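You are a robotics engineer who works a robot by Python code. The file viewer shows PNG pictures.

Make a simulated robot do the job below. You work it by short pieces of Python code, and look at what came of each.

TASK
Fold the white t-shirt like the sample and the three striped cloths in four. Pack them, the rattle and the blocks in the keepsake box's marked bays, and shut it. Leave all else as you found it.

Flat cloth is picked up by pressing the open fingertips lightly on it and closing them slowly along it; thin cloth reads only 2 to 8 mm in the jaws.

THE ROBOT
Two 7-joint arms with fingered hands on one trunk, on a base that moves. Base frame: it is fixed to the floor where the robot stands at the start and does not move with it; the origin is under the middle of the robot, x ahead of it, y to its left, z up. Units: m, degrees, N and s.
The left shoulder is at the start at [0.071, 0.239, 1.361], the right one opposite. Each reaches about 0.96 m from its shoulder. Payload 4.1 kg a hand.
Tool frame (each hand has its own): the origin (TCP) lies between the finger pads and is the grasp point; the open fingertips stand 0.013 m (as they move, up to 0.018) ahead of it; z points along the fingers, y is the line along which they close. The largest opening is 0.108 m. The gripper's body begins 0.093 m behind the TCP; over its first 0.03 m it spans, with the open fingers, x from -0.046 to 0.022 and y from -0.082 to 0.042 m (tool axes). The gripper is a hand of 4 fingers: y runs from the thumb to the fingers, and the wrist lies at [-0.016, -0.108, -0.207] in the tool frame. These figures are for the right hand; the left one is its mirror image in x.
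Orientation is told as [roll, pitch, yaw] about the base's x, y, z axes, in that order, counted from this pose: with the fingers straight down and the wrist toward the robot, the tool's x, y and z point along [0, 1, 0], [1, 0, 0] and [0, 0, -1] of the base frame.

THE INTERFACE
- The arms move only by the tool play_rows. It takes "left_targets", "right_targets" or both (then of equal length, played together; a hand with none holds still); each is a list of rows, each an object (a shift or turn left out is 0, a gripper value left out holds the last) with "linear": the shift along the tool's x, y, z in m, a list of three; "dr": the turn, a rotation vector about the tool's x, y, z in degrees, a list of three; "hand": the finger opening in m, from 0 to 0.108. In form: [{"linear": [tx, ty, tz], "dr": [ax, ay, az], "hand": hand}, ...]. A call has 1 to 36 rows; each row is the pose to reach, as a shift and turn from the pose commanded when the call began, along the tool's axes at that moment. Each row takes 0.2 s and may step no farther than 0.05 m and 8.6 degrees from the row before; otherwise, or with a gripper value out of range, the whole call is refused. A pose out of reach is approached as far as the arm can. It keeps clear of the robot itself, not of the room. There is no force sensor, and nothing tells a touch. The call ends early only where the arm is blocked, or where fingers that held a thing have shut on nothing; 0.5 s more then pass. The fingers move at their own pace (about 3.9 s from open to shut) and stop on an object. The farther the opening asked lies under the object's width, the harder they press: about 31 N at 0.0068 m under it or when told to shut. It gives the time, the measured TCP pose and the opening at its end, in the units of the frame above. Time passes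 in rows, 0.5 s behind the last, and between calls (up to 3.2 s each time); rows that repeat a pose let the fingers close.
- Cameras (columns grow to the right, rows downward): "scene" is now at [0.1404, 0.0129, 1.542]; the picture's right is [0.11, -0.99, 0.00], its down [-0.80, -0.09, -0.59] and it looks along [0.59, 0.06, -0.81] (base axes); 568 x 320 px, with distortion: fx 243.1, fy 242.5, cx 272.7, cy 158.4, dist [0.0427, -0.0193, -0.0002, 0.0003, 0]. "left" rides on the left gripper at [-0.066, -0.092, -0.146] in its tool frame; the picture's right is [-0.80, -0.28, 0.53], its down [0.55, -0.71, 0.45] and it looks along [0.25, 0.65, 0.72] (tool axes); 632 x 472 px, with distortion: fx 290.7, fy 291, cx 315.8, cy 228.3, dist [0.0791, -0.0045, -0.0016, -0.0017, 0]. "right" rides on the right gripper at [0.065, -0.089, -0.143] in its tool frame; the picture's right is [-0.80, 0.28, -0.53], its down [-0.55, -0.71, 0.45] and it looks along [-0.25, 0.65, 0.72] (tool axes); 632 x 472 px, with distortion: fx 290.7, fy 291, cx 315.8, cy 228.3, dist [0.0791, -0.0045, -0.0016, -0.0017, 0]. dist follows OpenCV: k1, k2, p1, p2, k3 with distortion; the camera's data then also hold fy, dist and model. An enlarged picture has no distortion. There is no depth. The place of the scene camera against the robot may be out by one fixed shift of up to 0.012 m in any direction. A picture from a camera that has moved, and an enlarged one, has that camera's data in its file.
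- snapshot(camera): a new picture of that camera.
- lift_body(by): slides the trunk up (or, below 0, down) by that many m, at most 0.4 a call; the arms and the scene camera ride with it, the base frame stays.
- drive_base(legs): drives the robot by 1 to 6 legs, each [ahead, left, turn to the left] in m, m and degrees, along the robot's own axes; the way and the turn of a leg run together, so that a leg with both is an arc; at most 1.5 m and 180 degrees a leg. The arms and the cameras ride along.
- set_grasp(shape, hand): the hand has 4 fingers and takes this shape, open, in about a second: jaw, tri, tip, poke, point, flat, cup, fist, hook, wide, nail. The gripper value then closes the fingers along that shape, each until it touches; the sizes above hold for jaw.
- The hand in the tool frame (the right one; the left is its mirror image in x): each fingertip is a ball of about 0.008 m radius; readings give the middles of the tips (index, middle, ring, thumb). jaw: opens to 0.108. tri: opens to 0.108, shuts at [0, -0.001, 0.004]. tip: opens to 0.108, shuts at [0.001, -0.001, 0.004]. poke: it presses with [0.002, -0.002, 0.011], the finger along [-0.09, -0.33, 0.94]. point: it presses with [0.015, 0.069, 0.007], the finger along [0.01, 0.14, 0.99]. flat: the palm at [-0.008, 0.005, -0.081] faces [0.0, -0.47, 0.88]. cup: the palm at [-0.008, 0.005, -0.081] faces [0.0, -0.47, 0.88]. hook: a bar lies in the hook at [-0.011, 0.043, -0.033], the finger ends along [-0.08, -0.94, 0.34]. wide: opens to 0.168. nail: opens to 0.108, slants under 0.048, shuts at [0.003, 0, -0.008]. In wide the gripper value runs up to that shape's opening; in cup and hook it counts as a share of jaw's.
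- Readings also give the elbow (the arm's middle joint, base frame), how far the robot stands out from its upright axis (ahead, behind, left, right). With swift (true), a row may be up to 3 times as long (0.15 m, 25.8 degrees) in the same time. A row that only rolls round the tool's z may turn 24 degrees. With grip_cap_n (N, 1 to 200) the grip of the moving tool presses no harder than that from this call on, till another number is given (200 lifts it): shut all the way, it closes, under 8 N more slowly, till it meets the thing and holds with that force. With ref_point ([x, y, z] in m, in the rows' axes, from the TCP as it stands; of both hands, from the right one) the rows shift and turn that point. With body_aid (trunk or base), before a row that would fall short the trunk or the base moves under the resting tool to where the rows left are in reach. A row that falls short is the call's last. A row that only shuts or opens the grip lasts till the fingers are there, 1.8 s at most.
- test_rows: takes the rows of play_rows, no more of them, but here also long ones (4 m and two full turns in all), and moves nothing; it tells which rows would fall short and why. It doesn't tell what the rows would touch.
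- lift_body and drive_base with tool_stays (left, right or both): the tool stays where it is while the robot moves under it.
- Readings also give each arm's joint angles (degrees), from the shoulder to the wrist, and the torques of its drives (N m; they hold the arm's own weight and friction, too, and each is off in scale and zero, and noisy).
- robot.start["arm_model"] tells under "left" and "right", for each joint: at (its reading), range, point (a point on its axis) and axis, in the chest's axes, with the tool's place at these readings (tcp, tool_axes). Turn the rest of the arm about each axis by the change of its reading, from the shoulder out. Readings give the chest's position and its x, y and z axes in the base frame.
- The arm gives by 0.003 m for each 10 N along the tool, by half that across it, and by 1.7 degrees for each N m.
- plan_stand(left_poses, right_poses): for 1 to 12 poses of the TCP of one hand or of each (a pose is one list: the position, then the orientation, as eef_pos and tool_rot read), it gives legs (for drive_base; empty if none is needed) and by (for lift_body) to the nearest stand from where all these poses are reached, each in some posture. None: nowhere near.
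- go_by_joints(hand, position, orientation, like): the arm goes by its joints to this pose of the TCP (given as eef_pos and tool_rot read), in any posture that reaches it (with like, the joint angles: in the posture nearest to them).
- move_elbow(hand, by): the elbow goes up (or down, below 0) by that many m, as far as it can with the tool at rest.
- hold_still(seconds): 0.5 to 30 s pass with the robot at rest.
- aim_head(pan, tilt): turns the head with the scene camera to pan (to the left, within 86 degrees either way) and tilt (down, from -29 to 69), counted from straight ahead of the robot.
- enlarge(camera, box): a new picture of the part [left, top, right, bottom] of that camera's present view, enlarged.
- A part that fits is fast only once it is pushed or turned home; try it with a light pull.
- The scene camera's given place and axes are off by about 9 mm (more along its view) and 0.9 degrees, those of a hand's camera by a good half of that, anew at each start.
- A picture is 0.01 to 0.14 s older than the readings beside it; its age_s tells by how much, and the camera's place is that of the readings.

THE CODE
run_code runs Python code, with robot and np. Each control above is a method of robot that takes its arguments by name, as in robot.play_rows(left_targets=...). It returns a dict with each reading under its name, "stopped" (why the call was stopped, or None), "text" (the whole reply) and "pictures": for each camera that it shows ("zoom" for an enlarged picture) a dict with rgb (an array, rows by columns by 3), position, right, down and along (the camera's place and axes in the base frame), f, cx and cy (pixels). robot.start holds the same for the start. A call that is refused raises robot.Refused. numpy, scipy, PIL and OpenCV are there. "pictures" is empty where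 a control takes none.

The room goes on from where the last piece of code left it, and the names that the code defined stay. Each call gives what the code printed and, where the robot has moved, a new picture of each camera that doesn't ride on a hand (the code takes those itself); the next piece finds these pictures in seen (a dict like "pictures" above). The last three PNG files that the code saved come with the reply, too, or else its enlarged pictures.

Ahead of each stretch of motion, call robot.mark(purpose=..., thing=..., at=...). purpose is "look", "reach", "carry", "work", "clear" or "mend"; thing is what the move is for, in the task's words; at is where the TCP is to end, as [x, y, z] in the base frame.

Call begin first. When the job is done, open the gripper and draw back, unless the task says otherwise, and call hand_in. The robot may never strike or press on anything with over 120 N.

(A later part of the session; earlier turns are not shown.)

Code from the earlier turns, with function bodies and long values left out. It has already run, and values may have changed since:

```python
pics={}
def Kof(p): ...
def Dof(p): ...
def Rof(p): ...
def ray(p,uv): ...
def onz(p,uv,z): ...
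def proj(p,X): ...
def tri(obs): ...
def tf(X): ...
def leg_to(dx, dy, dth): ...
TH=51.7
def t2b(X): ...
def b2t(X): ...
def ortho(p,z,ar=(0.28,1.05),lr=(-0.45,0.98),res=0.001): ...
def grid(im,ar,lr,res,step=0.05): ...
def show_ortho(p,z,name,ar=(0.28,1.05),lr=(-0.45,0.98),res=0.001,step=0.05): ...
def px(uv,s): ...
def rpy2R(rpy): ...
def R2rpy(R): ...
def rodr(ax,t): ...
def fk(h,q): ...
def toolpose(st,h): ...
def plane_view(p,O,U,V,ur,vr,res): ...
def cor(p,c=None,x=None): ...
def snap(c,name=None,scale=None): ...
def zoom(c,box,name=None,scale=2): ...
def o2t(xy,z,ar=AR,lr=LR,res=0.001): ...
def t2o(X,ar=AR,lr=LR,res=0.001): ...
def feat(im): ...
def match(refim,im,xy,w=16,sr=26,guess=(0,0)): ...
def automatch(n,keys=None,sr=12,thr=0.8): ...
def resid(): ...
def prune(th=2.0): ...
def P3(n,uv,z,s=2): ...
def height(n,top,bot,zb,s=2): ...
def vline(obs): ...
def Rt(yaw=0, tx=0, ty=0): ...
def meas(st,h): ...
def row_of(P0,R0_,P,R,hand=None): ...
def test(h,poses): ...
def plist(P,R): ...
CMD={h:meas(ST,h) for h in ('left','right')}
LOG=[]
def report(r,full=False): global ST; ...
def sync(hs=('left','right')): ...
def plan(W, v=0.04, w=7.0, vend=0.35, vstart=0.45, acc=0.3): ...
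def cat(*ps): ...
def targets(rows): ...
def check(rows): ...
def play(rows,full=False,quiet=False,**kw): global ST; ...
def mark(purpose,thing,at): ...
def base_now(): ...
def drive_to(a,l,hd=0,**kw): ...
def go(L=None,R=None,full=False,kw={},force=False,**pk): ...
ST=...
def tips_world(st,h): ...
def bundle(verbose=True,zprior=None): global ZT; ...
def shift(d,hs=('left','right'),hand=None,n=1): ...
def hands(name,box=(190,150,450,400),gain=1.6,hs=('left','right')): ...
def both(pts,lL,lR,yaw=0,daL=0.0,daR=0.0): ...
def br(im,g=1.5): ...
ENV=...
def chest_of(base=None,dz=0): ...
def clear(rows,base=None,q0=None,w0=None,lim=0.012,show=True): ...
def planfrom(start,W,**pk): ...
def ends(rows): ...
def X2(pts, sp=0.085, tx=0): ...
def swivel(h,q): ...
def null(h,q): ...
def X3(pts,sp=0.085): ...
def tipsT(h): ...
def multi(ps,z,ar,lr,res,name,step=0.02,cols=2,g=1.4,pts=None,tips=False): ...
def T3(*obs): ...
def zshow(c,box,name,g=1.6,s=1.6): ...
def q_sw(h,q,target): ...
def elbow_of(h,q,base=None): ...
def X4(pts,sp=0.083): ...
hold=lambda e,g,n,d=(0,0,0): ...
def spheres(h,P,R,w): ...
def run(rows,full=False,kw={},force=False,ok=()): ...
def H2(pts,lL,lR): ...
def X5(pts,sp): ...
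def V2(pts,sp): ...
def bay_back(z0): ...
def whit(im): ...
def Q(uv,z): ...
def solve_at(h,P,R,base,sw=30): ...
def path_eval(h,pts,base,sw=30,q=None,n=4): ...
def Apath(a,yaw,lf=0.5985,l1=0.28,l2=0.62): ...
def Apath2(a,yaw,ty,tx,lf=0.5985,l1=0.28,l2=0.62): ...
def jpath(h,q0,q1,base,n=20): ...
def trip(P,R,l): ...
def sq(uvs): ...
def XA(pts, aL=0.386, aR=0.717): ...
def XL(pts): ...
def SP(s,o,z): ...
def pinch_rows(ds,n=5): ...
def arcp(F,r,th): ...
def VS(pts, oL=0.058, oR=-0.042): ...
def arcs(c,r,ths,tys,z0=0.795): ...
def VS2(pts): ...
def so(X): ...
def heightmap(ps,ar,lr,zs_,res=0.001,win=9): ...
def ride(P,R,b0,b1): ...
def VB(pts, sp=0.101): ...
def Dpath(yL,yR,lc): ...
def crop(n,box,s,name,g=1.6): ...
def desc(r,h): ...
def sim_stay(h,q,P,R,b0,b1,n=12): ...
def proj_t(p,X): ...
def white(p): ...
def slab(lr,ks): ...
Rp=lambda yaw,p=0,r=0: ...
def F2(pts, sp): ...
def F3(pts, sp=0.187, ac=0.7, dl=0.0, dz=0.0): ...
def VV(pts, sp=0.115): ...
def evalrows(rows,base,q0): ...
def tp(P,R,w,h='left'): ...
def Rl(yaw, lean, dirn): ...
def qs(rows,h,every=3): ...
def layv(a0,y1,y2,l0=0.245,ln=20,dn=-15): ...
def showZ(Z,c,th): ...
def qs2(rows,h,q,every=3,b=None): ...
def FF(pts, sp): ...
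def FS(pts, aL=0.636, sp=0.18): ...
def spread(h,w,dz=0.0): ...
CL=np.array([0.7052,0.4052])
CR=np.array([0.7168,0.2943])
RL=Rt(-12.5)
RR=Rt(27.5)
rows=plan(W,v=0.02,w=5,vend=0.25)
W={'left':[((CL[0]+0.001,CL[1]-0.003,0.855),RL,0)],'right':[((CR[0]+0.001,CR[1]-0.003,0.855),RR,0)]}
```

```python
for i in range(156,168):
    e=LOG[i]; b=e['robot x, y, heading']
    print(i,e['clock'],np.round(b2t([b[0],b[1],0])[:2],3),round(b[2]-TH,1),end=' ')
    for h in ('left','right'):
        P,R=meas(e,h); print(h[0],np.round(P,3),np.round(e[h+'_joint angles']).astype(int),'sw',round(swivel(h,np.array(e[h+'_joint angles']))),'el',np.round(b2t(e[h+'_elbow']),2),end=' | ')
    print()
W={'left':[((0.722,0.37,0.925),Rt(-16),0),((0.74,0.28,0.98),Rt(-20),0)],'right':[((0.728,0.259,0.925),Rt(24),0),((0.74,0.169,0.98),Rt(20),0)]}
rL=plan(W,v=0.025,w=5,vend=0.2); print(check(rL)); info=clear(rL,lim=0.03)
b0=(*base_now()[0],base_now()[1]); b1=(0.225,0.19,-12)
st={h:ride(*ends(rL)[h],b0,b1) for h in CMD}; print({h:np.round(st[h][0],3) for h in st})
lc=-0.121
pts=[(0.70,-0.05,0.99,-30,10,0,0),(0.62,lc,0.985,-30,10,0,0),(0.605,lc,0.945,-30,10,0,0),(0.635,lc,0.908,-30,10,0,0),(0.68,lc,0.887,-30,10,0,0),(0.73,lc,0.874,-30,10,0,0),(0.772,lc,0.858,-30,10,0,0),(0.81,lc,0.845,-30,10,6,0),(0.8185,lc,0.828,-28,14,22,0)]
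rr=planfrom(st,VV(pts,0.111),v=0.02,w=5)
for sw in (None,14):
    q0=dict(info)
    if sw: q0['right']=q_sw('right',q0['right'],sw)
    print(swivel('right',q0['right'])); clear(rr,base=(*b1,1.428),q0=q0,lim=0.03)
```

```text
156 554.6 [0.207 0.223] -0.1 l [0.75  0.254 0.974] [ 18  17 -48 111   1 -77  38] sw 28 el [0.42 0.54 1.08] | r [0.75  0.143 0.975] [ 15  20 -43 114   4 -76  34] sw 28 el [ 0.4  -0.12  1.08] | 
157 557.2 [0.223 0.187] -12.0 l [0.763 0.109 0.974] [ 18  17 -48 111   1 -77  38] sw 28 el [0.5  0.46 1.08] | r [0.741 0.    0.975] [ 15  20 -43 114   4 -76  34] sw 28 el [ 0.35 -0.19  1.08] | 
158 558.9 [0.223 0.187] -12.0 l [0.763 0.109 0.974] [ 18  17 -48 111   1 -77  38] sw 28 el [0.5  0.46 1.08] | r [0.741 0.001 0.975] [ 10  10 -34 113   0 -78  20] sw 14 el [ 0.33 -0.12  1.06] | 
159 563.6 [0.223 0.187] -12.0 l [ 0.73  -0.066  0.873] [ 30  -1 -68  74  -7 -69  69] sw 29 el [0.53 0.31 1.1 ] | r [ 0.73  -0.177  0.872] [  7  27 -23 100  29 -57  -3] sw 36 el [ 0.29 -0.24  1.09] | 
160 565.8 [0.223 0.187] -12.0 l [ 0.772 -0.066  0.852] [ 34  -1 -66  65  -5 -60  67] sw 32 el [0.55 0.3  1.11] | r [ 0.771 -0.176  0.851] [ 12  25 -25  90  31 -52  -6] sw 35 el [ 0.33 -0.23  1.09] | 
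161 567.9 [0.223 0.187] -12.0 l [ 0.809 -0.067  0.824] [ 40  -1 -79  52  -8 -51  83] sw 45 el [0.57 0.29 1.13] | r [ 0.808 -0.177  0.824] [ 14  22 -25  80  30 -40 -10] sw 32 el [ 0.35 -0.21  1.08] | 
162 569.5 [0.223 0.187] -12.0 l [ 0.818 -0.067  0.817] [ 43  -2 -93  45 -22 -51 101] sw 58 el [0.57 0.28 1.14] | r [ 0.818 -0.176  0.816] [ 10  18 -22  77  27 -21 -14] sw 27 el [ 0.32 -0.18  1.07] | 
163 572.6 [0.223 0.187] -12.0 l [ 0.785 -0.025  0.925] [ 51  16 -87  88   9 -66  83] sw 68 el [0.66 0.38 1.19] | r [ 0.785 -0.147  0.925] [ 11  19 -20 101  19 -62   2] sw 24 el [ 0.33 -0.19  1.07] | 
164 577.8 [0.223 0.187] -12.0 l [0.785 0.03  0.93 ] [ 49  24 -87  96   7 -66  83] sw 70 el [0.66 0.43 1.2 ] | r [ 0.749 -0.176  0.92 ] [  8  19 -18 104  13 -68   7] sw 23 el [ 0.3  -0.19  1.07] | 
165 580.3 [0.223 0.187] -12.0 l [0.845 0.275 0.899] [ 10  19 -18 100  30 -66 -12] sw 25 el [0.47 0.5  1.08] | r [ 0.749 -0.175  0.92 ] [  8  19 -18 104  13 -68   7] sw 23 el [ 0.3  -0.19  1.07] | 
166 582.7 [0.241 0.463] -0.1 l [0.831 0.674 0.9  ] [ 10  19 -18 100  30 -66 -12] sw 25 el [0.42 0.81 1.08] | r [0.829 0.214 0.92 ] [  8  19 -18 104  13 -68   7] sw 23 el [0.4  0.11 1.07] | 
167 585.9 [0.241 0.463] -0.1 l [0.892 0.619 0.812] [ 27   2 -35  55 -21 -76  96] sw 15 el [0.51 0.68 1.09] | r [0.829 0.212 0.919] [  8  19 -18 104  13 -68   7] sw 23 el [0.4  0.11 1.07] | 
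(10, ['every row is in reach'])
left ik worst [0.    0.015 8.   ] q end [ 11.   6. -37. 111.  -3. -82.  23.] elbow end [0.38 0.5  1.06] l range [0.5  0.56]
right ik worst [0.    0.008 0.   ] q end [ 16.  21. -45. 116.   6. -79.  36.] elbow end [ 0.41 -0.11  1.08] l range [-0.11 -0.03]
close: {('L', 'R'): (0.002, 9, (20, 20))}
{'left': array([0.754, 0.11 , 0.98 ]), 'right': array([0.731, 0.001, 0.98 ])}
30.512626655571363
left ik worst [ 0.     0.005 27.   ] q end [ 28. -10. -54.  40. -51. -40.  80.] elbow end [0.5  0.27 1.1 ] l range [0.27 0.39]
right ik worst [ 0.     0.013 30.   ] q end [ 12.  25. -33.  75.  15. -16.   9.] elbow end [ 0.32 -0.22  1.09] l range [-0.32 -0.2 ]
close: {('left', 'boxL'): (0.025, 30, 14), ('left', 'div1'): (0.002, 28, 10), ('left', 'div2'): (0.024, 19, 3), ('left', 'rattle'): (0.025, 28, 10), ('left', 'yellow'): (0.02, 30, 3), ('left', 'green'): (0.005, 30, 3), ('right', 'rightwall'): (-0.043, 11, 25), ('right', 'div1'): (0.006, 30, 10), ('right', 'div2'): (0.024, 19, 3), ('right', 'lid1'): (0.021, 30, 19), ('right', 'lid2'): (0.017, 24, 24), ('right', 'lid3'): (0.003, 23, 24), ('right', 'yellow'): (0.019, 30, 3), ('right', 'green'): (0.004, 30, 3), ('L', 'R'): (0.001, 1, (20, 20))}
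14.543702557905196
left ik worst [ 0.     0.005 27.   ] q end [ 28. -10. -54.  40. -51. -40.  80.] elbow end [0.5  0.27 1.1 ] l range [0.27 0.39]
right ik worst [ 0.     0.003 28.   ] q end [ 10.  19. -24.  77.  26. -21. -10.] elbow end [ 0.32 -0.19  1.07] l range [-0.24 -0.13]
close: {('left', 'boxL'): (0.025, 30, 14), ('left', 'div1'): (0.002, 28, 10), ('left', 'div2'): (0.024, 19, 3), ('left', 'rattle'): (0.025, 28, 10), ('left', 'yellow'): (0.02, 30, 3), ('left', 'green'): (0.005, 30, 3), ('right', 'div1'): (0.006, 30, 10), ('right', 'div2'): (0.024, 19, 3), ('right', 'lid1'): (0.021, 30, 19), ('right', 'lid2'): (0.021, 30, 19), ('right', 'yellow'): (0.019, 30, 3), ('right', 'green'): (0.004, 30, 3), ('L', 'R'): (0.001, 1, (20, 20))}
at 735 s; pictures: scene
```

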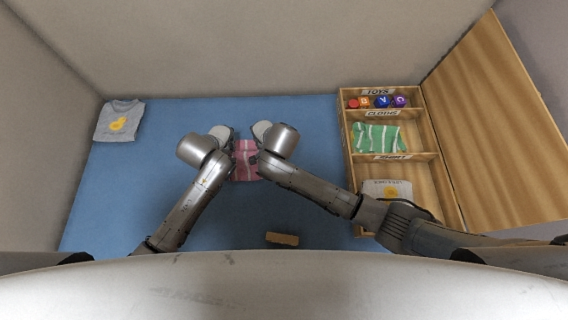

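```python
mark('carry','pink striped cloth (second fold, to the CLOTHS bay)',(0.74,0.28,0.98))
run(rL,True)
mark('carry','pink striped cloth (to the CLOTHS bay)',(0.754,0.11,0.98))
drive_to(0.225,0.19,-12)
qR=np.array(ST['right_joint angles']); base=(*base_now()[0],base_now()[1],ST['chest position'][2]); cp,cR=chest_of(base)
dz=(cR@fk('right',q_sw('right',qR,14))[2][3])[2]-(cR@fk('right',qR)[2][3])[2]; print('sw',swivel('right',qR),'dz',dz)
r=robot.move_elbow(hand='right',by=float(round(dz,3))); report(r,True); print('sw',swivel('right',np.array(ST['right_joint angles'])))
hands('ph',(0,100,632,472),1.6)
s=snap('scene','pk_s',2.2)
```

```text
close {('L', 'R'): (0.002, 9, (20, 20))}
L [0.7396 0.2799 0.9808] err mm [-0.4 -0.1  0.8] deg [-0.   0.3  0. ] w 0.0 elbow [0.4  0.54 1.07]
   q [14.8, 12.6, -44.2, 112.7, 0.0, -81.5, 32.4] tau [11.51, -0.81, 3.08, 7.79, -1.3, 0.47, -0.01] 
   tips [[-0.0094, 0.003, 0.0047], [0.0068, 0.0055, 0.0047], [0.0275, -0.0003, 0.0008], [-0.0014, -0.0068, 0.0028]]
R [0.7394 0.1694 0.9797] err mm [-0.6  0.4 -0.3] deg [0.2 0.  0.2] w 0.0 elbow [ 0.42 -0.12  1.09]
   q [16.4, 23.1, -46.6, 116.5, 6.0, -78.8, 38.3] tau [12.67, 1.9, 4.73, 6.92, -1.69, 0.38, -0.07] 
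   tips [[0.0098, 0.0036, 0.0052], [-0.0071, 0.0054, 0.0055], [-0.0269, 0.0007, 0.0004], [0.0008, -0.0107, 0.0047]]
base [0.206 0.248] 0.0 chest z 1.4282 out [0.58, 0.29, 0.37, 0.44] t 737.6
L [0.754  0.1092 0.9803] err mm [0. 0. 0.] deg [0. 0. 0.] w 0.0 elbow [0.48 0.44 1.07]
R [0.7309 0.0014 0.98  ] err mm [0. 0. 0.] deg [0. 0. 0.] w 0.0 elbow [ 0.35 -0.21  1.09]
base [0.228 0.183] -12.2 chest z 1.4282 out [0.58, 0.29, 0.37, 0.44] t 739.4
sw 33.085017190815094 dz -0.031422140644913554
L [0.7544 0.1099 0.9799] err mm [ 0.4  0.7 -0.4] deg [-0.  -0.1 -0. ] w 0.0 elbow [0.48 0.44 1.07]
   q [14.8, 12.5, -44.2, 112.5, 0.0, -81.3, 32.3] tau [11.87, -1.62, 2.74, 8.46, -1.44, 0.45, -0.05] 
   tips [[-0.0094, 0.003, 0.0047], [0.0068, 0.0055, 0.0047], [0.0275, -0.0003, 0.0008], [-0.0014, -0.0068, 0.0028]]
R [0.7312 0.0022 0.9795] err mm [ 0.3  0.7 -0.5] deg [ 0.1 -0.  -0.1] w 0.0 elbow [ 0.33 -0.15  1.06]
   q [10.9, 13.1, -37.5, 115.3, 2.2, -81.1, 25.2] tau [12.87, 0.23, 2.79, 8.06, -1.53, 0.54, 0.0] 
   tips [[0.0098, 0.0036, 0.0052], [-0.0056, 0.0073, 0.0067], [-0.0269, 0.0007, 0.0004], [0.0012, -0.0088, 0.0044]]
base [0.228 0.183] -12.2 chest z 1.4284 out [0.58, 0.29, 0.37, 0.38] t 740.4
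sw 18.504511679231857
at 741 s; pictures: scene, ph.png, pk_s.png
```

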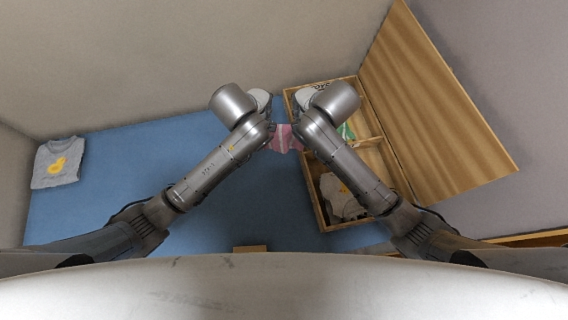

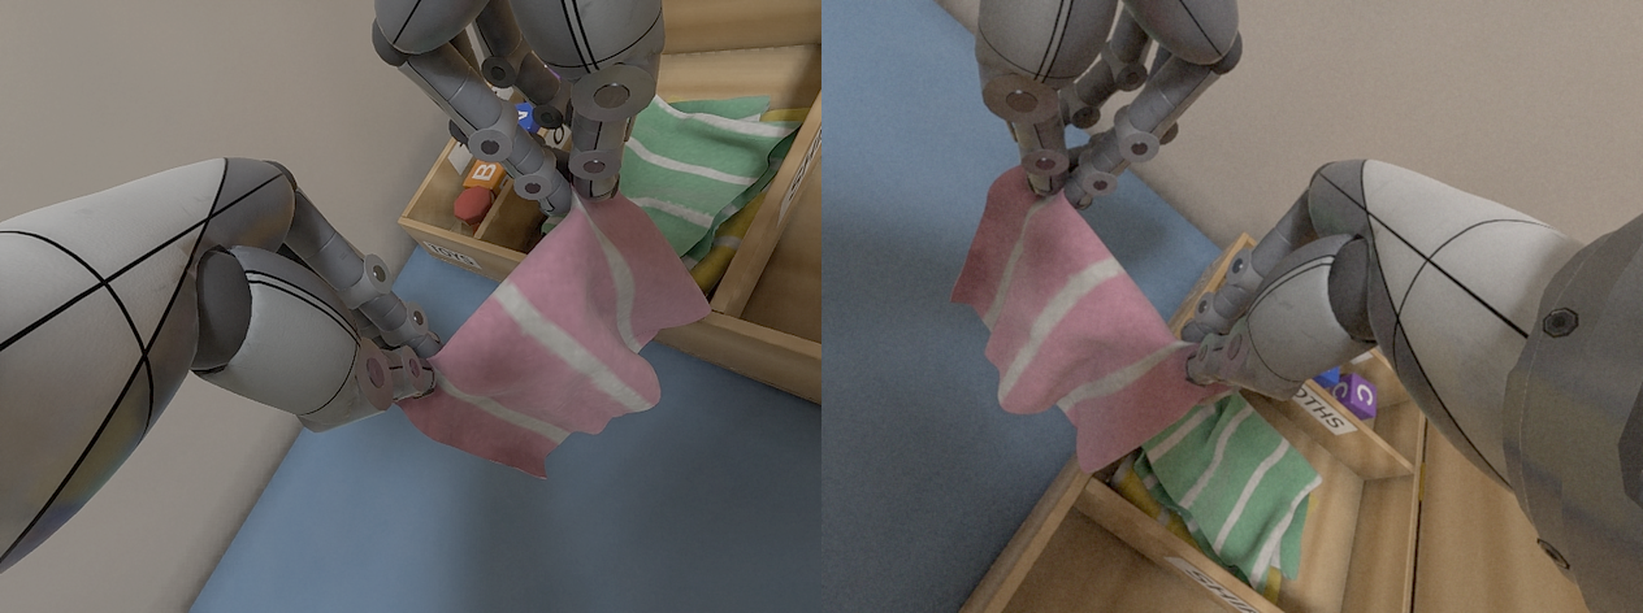

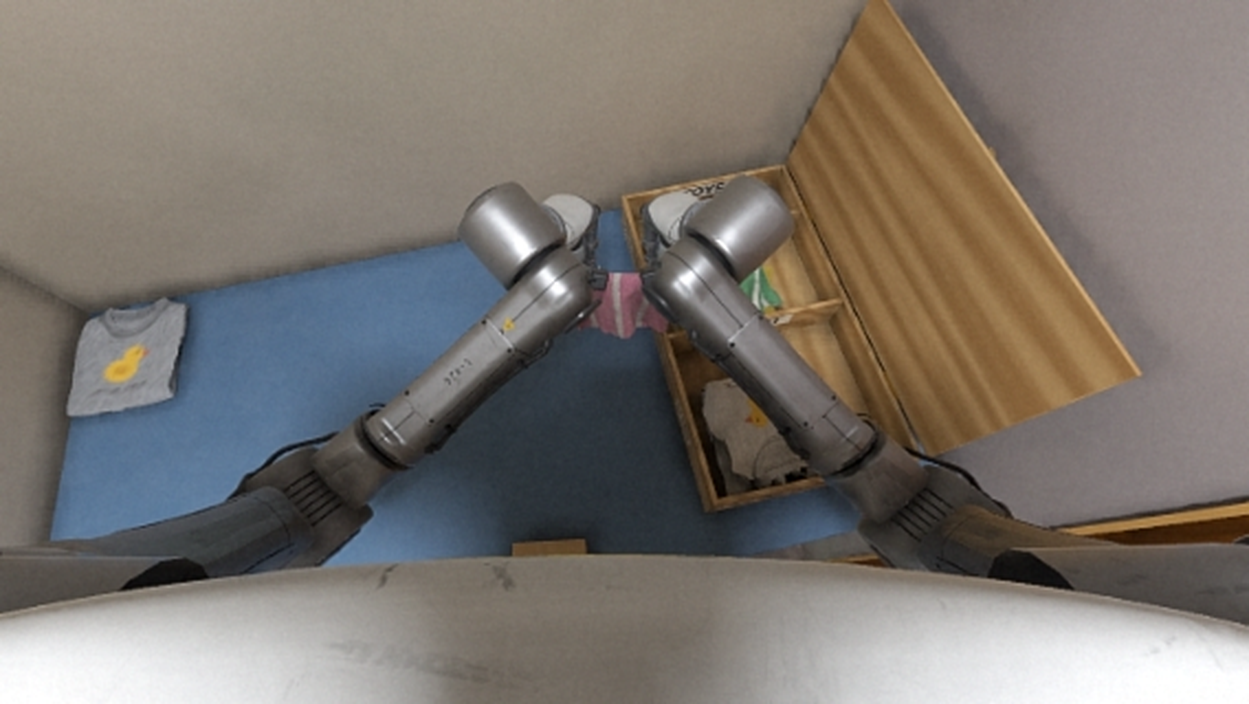

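```python
multi([pics['pk_s'],pics['phl'],pics['phr']],0.85,(0.60,0.98),(-0.32,0.04),0.0007,'pm',0.02,cols=3)
lc=-0.121
pts=[(0.70,-0.04,0.992,-30,10,0,0),(0.625,lc,0.985,-30,10,0,0),(0.607,lc,0.945,-30,10,0,0),(0.635,lc,0.908,-30,10,0,0),(0.68,lc,0.887,-30,10,0,0),(0.73,lc,0.874,-30,10,0,0)]
pts2=[(0.772,lc,0.858,-30,10,0,0),(0.807,lc,0.846,-30,10,6,0),(0.817,lc,0.830,-28,14,22,0)]
r1=plan(VV(pts,0.111),v=0.02,w=5,vend=0.4); r2=planfrom(ends(r1),VV(pts2,0.111),v=0.012,w=4)
print(check(cat(r1,r2))); clear(cat(r1,r2),lim=0.03); print(qs2(cat(r1,r2),'right',ST['right_joint angles'],3))
```

```text
(36, ['every row is in reach'])
left ik worst [ 0.     0.016 24.   ] q end [ 29.  -7. -61.  45. -45. -43.  81.] elbow end [0.51 0.28 1.1 ] l range [0.28 0.43]
right ik worst [ 0.     0.008 27.   ] q end [ 10.  21. -26.  78.  21. -20.  -4.] elbow end [ 0.32 -0.2   1.07] l range [-0.26 -0.15]
close: {('left', 'boxL'): (0.025, 35, 14), ('left', 'div1'): (0.004, 33, 10), ('left', 'div2'): (0.023, 19, 3), ('left', 'rattle'): (0.028, 34, 10), ('left', 'yellow'): (0.022, 35, 3), ('left', 'green'): (0.007, 35, 3), ('right', 'rightwall'): (0.013, 11, 25), ('right', 'div1'): (0.008, 34, 10), ('right', 'div2'): (0.023, 19, 3), ('right', 'lid1'): (0.022, 35, 19), ('right', 'lid2'): (0.021, 35, 19), ('right', 'yellow'): (0.021, 35, 3), ('right', 'green'): (0.006, 35, 3), ('L', 'R'): (-0.0, 1, (20, 20))}
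[[ 11.    14.   -37.   115.     3.   -81.    25.     0.33  -0.15   1.06   0.     0.  ]
 [ 10.    19.   -33.   119.    10.   -80.    21.     0.31  -0.19   1.07   0.     0.  ]
 [  6.    25.   -28.   123.    16.   -78.    18.     0.28  -0.22   1.08   0.     0.  ]
 [  0.    31.   -23.   127.    21.   -75.    15.     0.24  -0.25   1.09   0.     0.  ]
 [ -7.    34.   -20.   129.    22.   -70.    13.     0.18  -0.26   1.1    0.     0.  ]
 [ -8.    31.   -22.   121.    20.   -63.    10.     0.18  -0.24   1.09   0.     0.  ]
 [ -2.    28.   -24.   110.    20.   -60.     8.     0.23  -0.23   1.08   0.     0.  ]
 [  5.    26.   -25.   101.    21.   -57.     7.     0.28  -0.23   1.08   0.     0.  ]
 [  8.    25.   -25.    97.    22.   -56.     7.     0.3   -0.22   1.08   0.     0.  ]
 [ 13.    23.   -26.    89.    23.   -53.     6.     0.33  -0.22   1.09   0.     0.  ]
 [ 14.    21.   -25.    82.    21.   -43.     3.     0.34  -0.2    1.08   0.     0.  ]
 [ 11.    20.   -26.    79.    21.   -26.    -2.     0.32  -0.2    1.08   0.     0.  ]
 [ 10.    21.   -26.    78.    21.   -20.    -4.     0.32  -0.2    1.08   0.     0.  ]]
at 743 s; pictures: scene, pm.png
```

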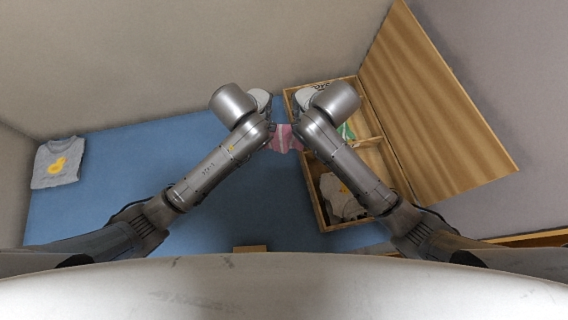

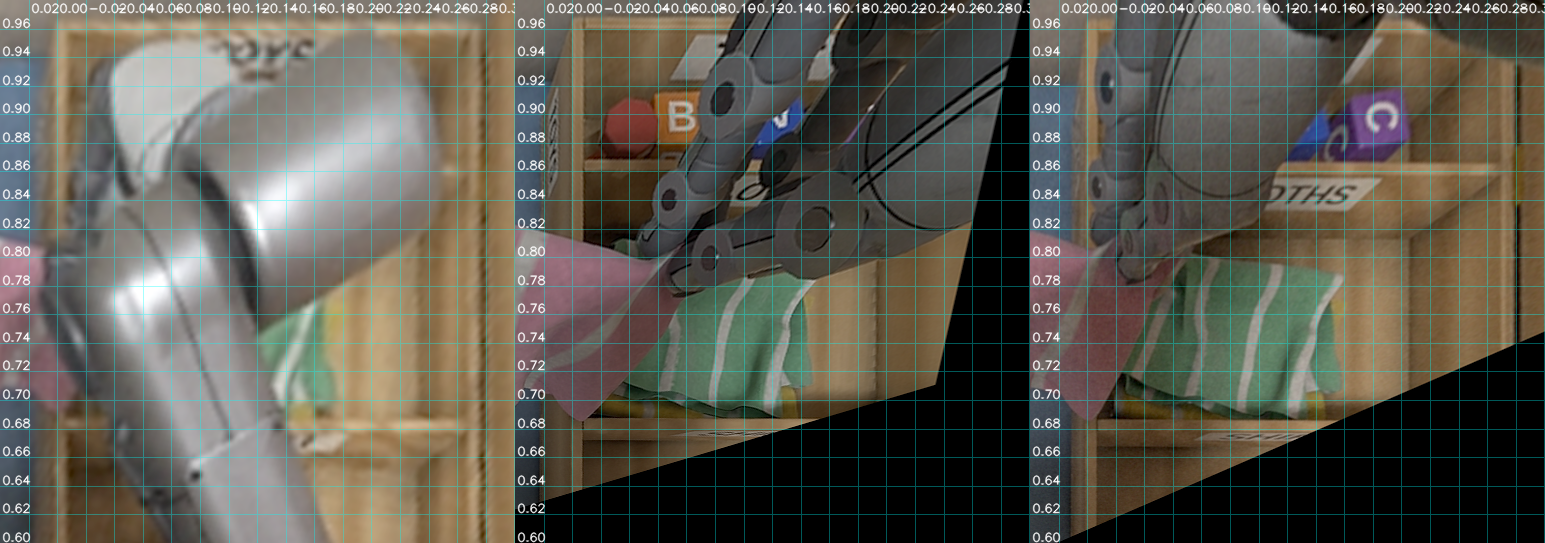

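```python
for k in ('boxL','boxR','boxN','boxF','div1','div2','lid1','lid2','lid3','C','A','B','rattle','shirt','yellow','green'):
    b=ENV[k]; ENV[k]=((b[0][0]+0.006,b[0][1]+0.006),b[1],b[2])
da=0.006
pts=[(0.705,-0.035,0.992,-31,10,0,0),(0.625+da,-0.113,0.985,-30,11,0,0),(0.608+da,-0.115,0.945,-30,11,0,0),(0.635+da,-0.118,0.908,-30,11,0,0),(0.68+da,lc,0.887,-30,11,0,0),(0.73+da,lc,0.874,-30,11,0,0)]
r1=plan(VV(pts,0.111),v=0.02,w=5,vend=0.4)
mark('carry','pink striped cloth (into the CLOTHS bay)',(0.823,lc,0.83))
run(r1,True,ok=('R',))
hands('ph',(0,100,632,472),1.6)
zs=zshow('scene',(290,60,420,180),'pz_s',1.5,2.0)
```

```text
close {('L', 'R'): (-0.0, 0, (20, 20))}
L [ 0.7362 -0.0656  0.8738] err mm [ 0.2 -0.1 -0.2] deg [0.1 0.1 0.1] w 0.0 elbow [0.54 0.32 1.1 ]
   q [30.7, 0.7, -66.9, 75.2, -4.3, -64.8, 61.7] tau [14.28, -5.39, 3.5, 7.14, -1.48, 0.01, 0.03] 
   tips [[-0.0094, 0.003, 0.0047], [0.0083, 0.005, 0.0046], [0.0275, -0.0003, 0.0008], [-0.0014, -0.0068, 0.0028]]
R [ 0.7357 -0.1763  0.8737] err mm [-0.3  0.2 -0.3] deg [ 0.2 -0.1 -0.1] w 0.0 elbow [ 0.29 -0.23  1.08]
   q [6.8, 26.2, -24.9, 99.4, 22.6, -57.0, 6.4] tau [12.16, 6.85, 5.31, 7.77, -1.51, 0.85, -0.05] 
   tips [[0.0098, 0.0036, 0.0052], [-0.0055, 0.0061, 0.0059], [-0.0269, 0.0007, 0.0004], [0.0012, -0.0088, 0.0044]]
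base [0.228 0.183] -12.2 chest z 1.4285 out [0.62, 0.29, 0.3, 0.48] t 748.1
at 748 s; pictures: scene, ph.png, pz_s.png
```

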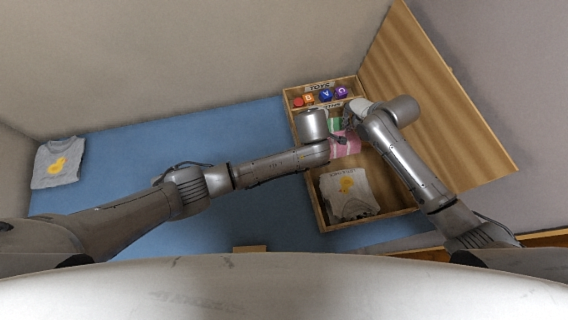

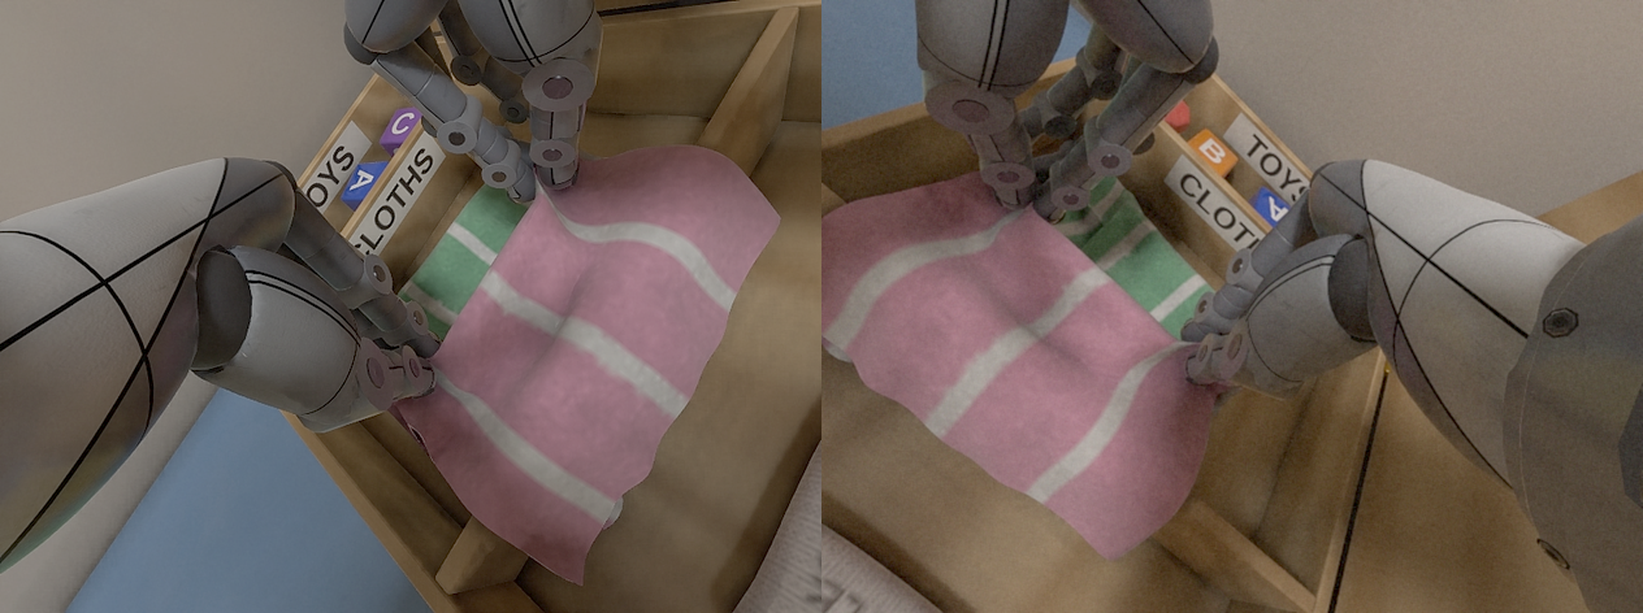

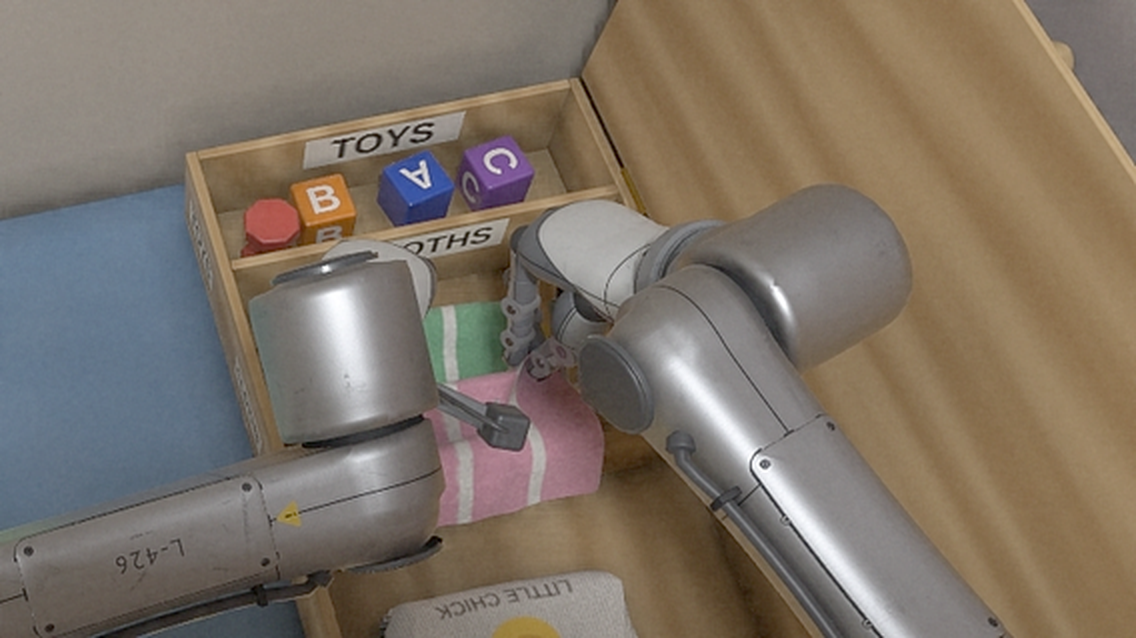

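```python
pts2=[(0.772+da,lc,0.858,-30,11,0,0),(0.806+da,lc,0.845,-30,11,7,0),(0.817+da,lc,0.830,-28,14,22,0)]
r2=plan(VV(pts2,0.111),v=0.011,w=4,vend=0.3)
run(r2,True,ok=('R',))
hands('ph',(0,100,632,472),1.6)
zs=zshow('scene',(290,60,420,180),'pz_s',1.5,2.0)
```

```text
close {('left', 'div1'): (0.005, 13, 10), ('left', 'green'): (0.007, 13, 3), ('right', 'div1'): (0.008, 12, 10), ('right', 'green'): (0.006, 13, 3), ('L', 'R'): (0.005, 0, (20, 20))}
L [ 0.8227 -0.0652  0.8301] err mm [-0.3  0.3  0.1] deg [ 0.2 -0.2 -0.2] w 0.0 elbow [0.56 0.29 1.12]
   q [37.8, -1.9, -81.0, 47.3, -28.5, -49.9, 92.3] tau [16.2, -4.15, 3.45, 4.34, -1.01, -0.55, 0.02] 
   tips [[-0.0099, 0.0033, 0.0053], [0.0083, 0.005, 0.0046], [0.0275, -0.0003, 0.0008], [-0.0014, -0.0068, 0.0028]]
R [ 0.8228 -0.176   0.8301] err mm [-0.2  0.5  0.1] deg [ 0.  -0.1  0. ] w 0.0 elbow [ 0.32 -0.2   1.08]
   q [10.2, 20.4, -25.7, 78.0, 21.5, -20.4, -4.4] tau [14.11, 5.84, 4.35, 7.67, -1.2, 1.11, -0.03] 
   tips [[0.0098, 0.0036, 0.0052], [-0.0062, 0.0071, 0.0059], [-0.0269, 0.0007, 0.0004], [0.0012, -0.0088, 0.0044]]
base [0.228 0.183] -12.2 chest z 1.4283 out [0.69, 0.29, 0.31, 0.44] t 752.4
at 752 s; pictures: scene, ph.png, pz_s.png
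```

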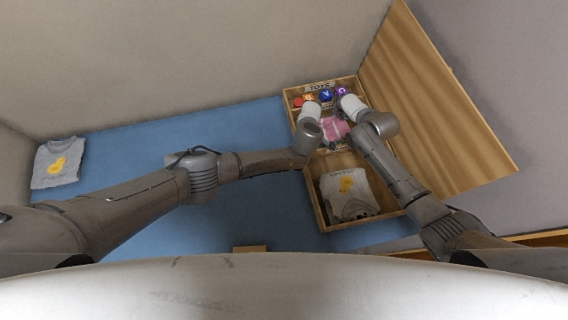

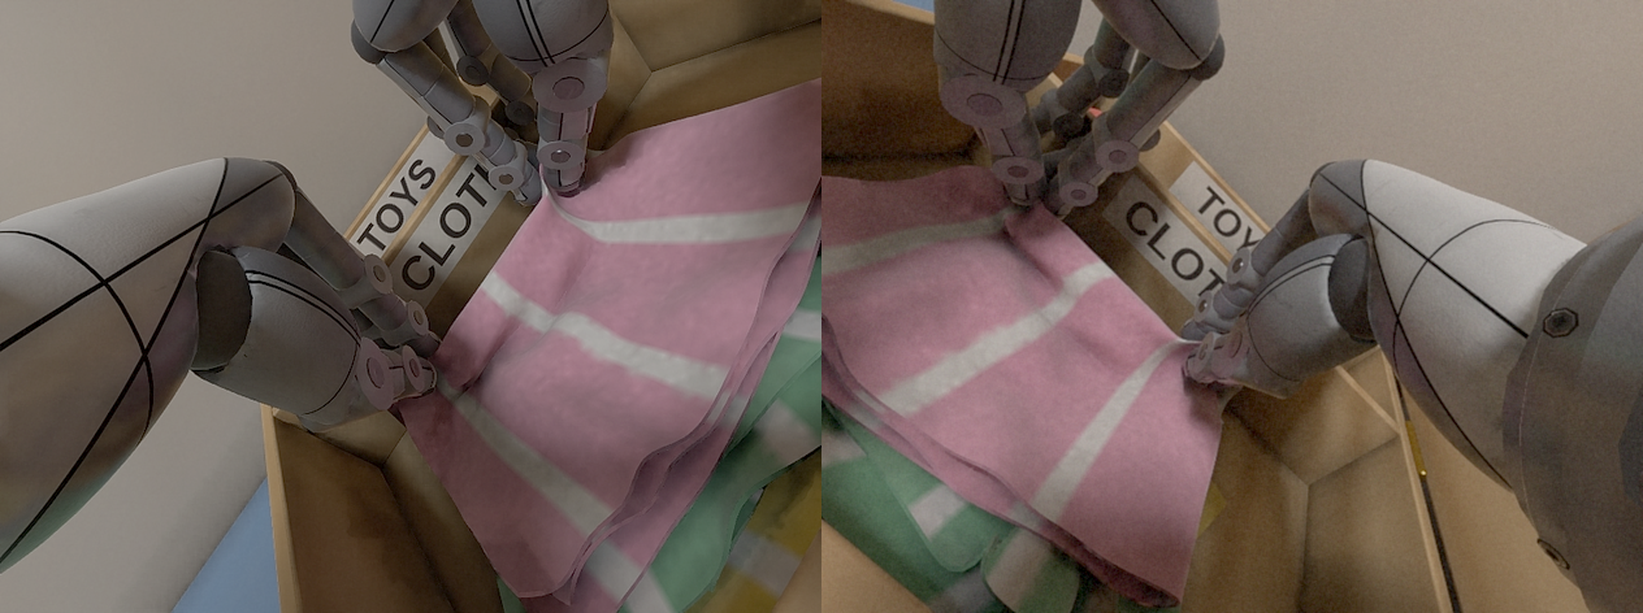

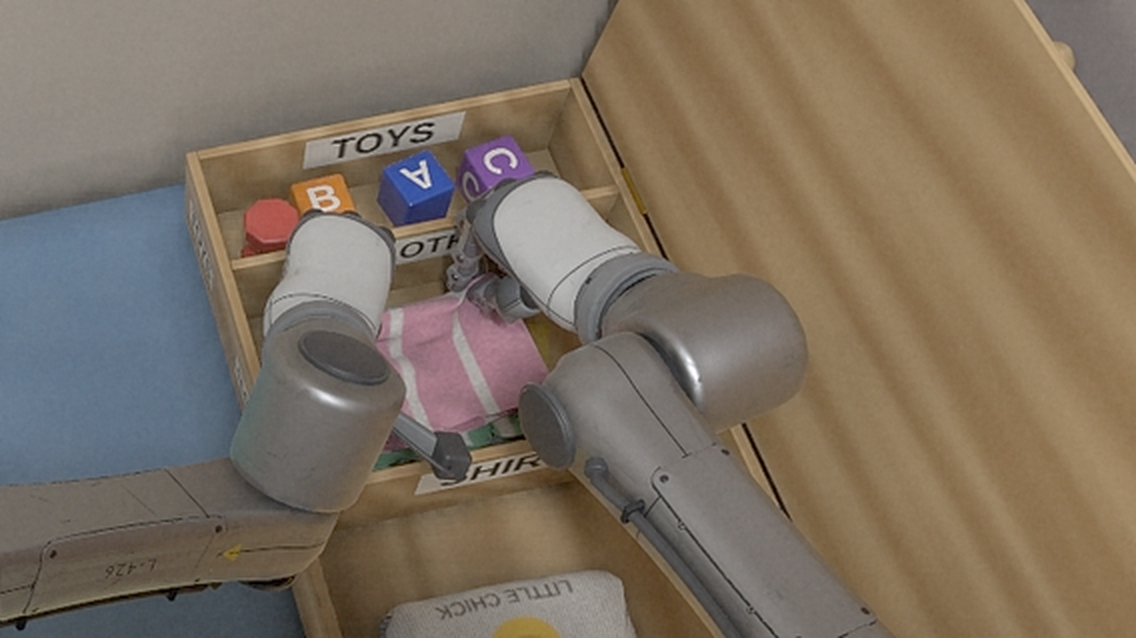

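```python
r1={h:[(CMD[h][0]+np.array([-0.012,0,0.012])*(i+1)/6,CMD[h][1],0.03) for i in range(6)] for h in CMD}
W={'left':[((0.803,-0.063,0.875),Rp(-28,16),0.03),((0.79,0.0,0.925),Rp(-25,6),0.03)],'right':[((0.803,-0.175,0.875),Rp(14,16),0.03),((0.765,-0.172,0.925),Rp(12,4),0.03)]}
r2=planfrom(ends(r1),W,v=0.022,w=5,vend=0.3)
rows=cat(r1,r2); clear(rows,lim=0.02)
mark('clear','pink striped cloth',(0.79,0.0,0.925))
run(rows,True,ok=('green',))
hands('ph',(0,100,632,472),1.6)
zs=zshow('scene',(290,70,400,170),'pz_s',1.5,2.2)
```

```text
left ik worst [ 0.     0.007 13.   ] q end [ 35.  13. -70.  88.  -4. -70.  69.] elbow end [0.59 0.39 1.13] l range [0.29 0.39]
right ik worst [ 0.     0.016 12.   ] q end [ 10.  27. -25. 103.  23. -59.   8.] elbow end [ 0.31 -0.24  1.09] l range [-0.24 -0.2 ]
close: {('left', 'div1'): (0.007, 0, 10), ('left', 'green'): (0.008, 0, 3), ('right', 'div1'): (0.009, 0, 10), ('right', 'green'): (0.007, 0, 3), ('L', 'R'): (0.006, 0, (20, 20))}
close {('left', 'div1'): (0.007, 0, 10), ('left', 'green'): (0.008, 0, 3), ('right', 'div1'): (0.009, 0, 10), ('right', 'green'): (0.007, 0, 3), ('L', 'R'): (0.006, 0, (20, 20))}
L [0.7899 0.0008 0.9244] err mm [-0.1  0.8 -0.6] deg [ 0.  -0.1 -0.1] w 0.0312 elbow [0.6  0.39 1.13]
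   q [36.8, 13.9, -72.1, 88.5, -2.7, -70.8, 72.1] tau [17.7, -2.12, 5.15, 6.14, -1.37, 0.08, 0.12] 
   tips [[-0.0092, 0.0228, 0.005], [0.0092, 0.0229, 0.004], [0.0272, 0.0243, -0.0002], [0.0013, -0.0242, 0.0033]]
R [ 0.7649 -0.1716  0.925 ] err mm [-0.1  0.4  0. ] deg [ 0.1  0.1 -0.1] w 0.0308 elbow [ 0.31 -0.24  1.09]
   q [9.6, 27.4, -24.2, 103.6, 23.4, -58.9, 7.7] tau [14.24, 6.93, 4.81, 7.43, -1.01, 0.83, -0.02] 
   tips [[0.0093, 0.0226, 0.0033], [-0.0096, 0.0214, 0.0051], [-0.0277, 0.0228, 0.0006], [-0.0011, -0.0242, 0.0024]]
base [0.228 0.183] -12.2 chest z 1.4284 out [0.66, 0.29, 0.34, 0.48] t 755.7
at 756 s; pictures: scene, ph.png, pz_s.png
```

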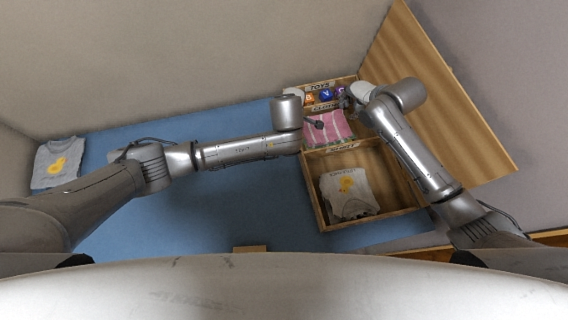

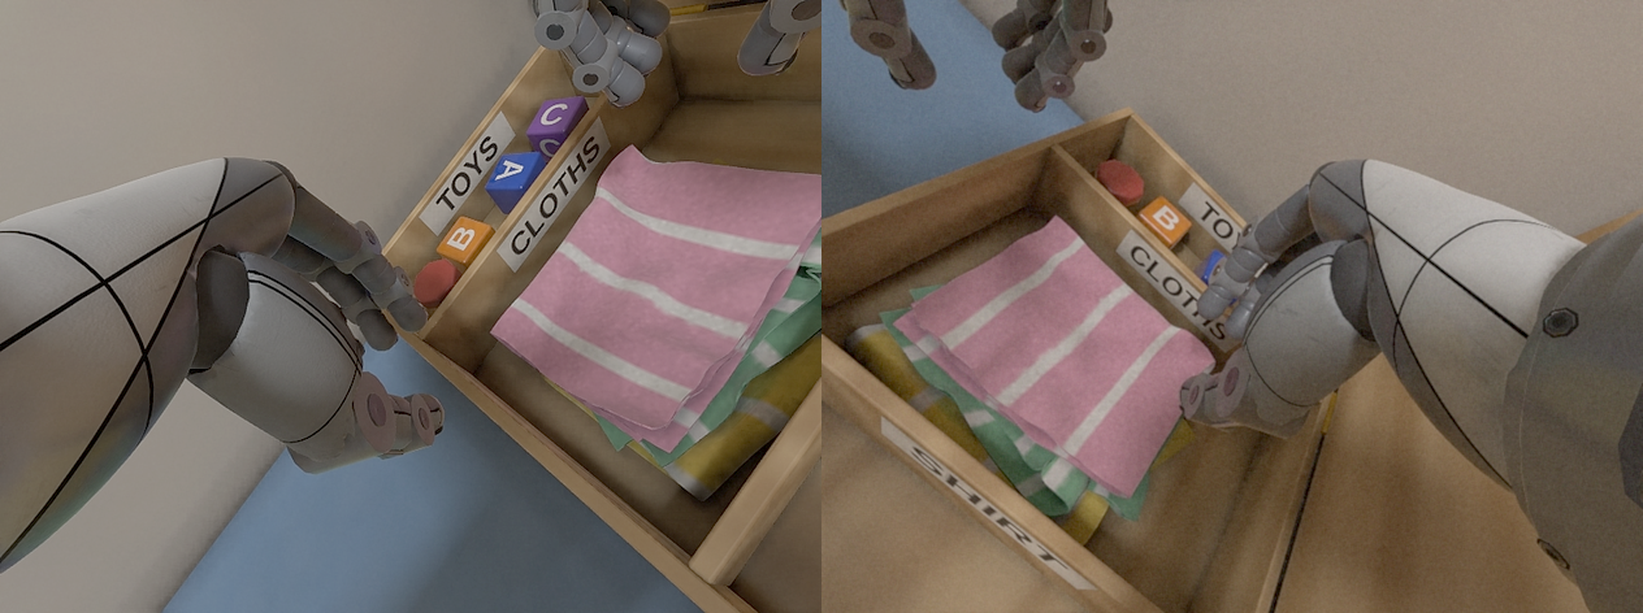

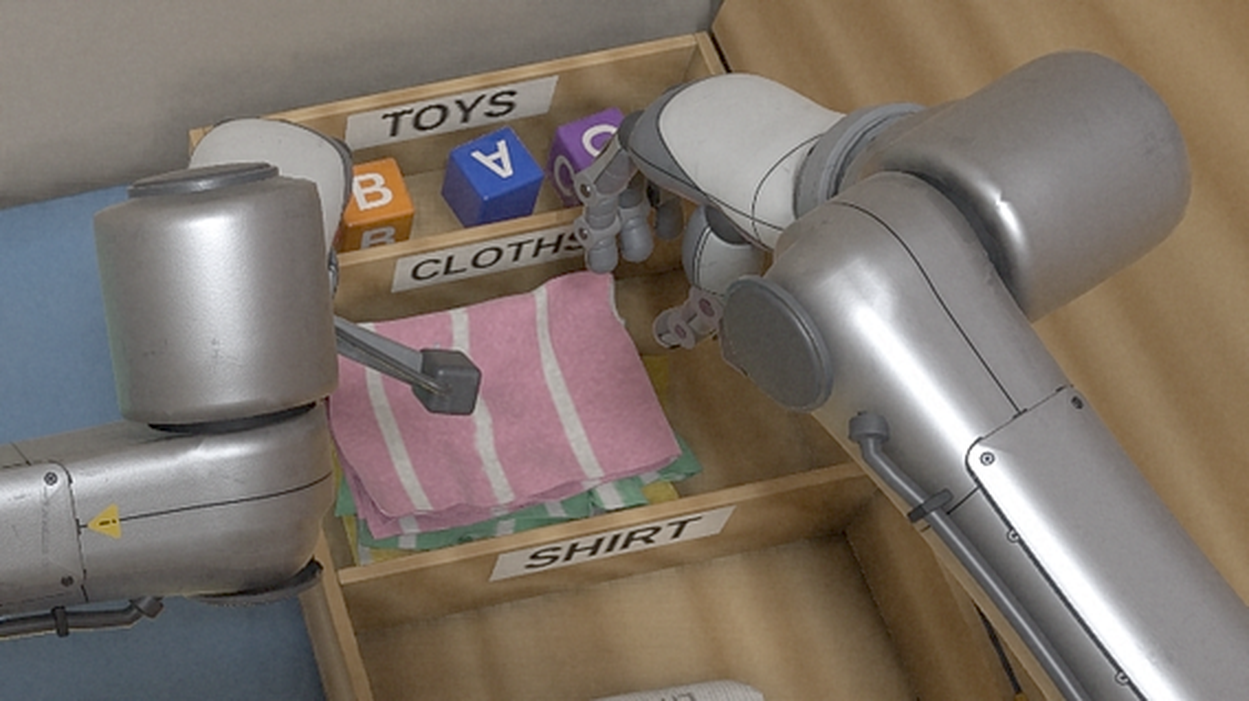

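```python
o=821
print('far right',T3(('phl',(633,145),1.3),('pz_s',(608,272),2.2)))
print('far left',T3(('phl',(491,333),1.3),('phr',(1056-o,215),1.3)))
print('mid stripe far',T3(('phl',(562,243),1.3),('phr',(1124-o,287),1.3),('pz_s',(460,309),2.2)))
print('s far R',T3(('phl',(600,188),1.3),('phr',(1174-o,327),1.3),('pz_s',(541,287),2.2)))
print('near left lower',T3(('phl',(668,453),1.3),('phr',(893-o,322),1.3)))
print('near right',T3(('phr',(1131-o,498),1.3),('pz_s',(681,455),2.2)))
print('mid stripe near',T3(('phl',(742,331),1.3),('phr',(1001-o,402),1.3),('pz_s',(506,498),2.2)))
s=snap('scene','pk_s',2.2)
z1=zshow('scene',(380,0,540,215),'lid1',1.3,2.2)
multi([pics['phl'],pics['phr']],0.82,(0.66,0.88),(-0.26,0.02),0.0004,'pm',0.02,cols=2)
```

```text
far right (array([ 0.8335, -0.1998,  0.8316]), [[-0.5, -0.1], [0.2, 0.3]])
far left (array([ 0.8422, -0.0391,  0.8216]), [[-0.4, -0.3], [-0.4, 0.3]])
mid stripe far (array([ 0.8267, -0.1137,  0.8362]), [[1.7, 0.2], [1.4, -1.0], [-0.7, 0.4]])
s far R (array([ 0.8304, -0.1599,  0.8352]), [[0.6, -0.0], [0.9, -0.4], [-0.5, 0.5]])
near left lower (array([ 0.7224, -0.039 ,  0.8063]), [[0.3, 0.3], [0.3, -0.2]])
near right (array([ 0.7298, -0.2084,  0.8096]), [[-0.0, 0.8], [-0.4, -0.3]])
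mid stripe near (array([ 0.7257, -0.1119,  0.8099]), [[1.2, -0.0], [0.9, -0.7], [-0.3, 0.3]])
at 756 s; pictures: pk_s.png, lid1.png, pm.png
```

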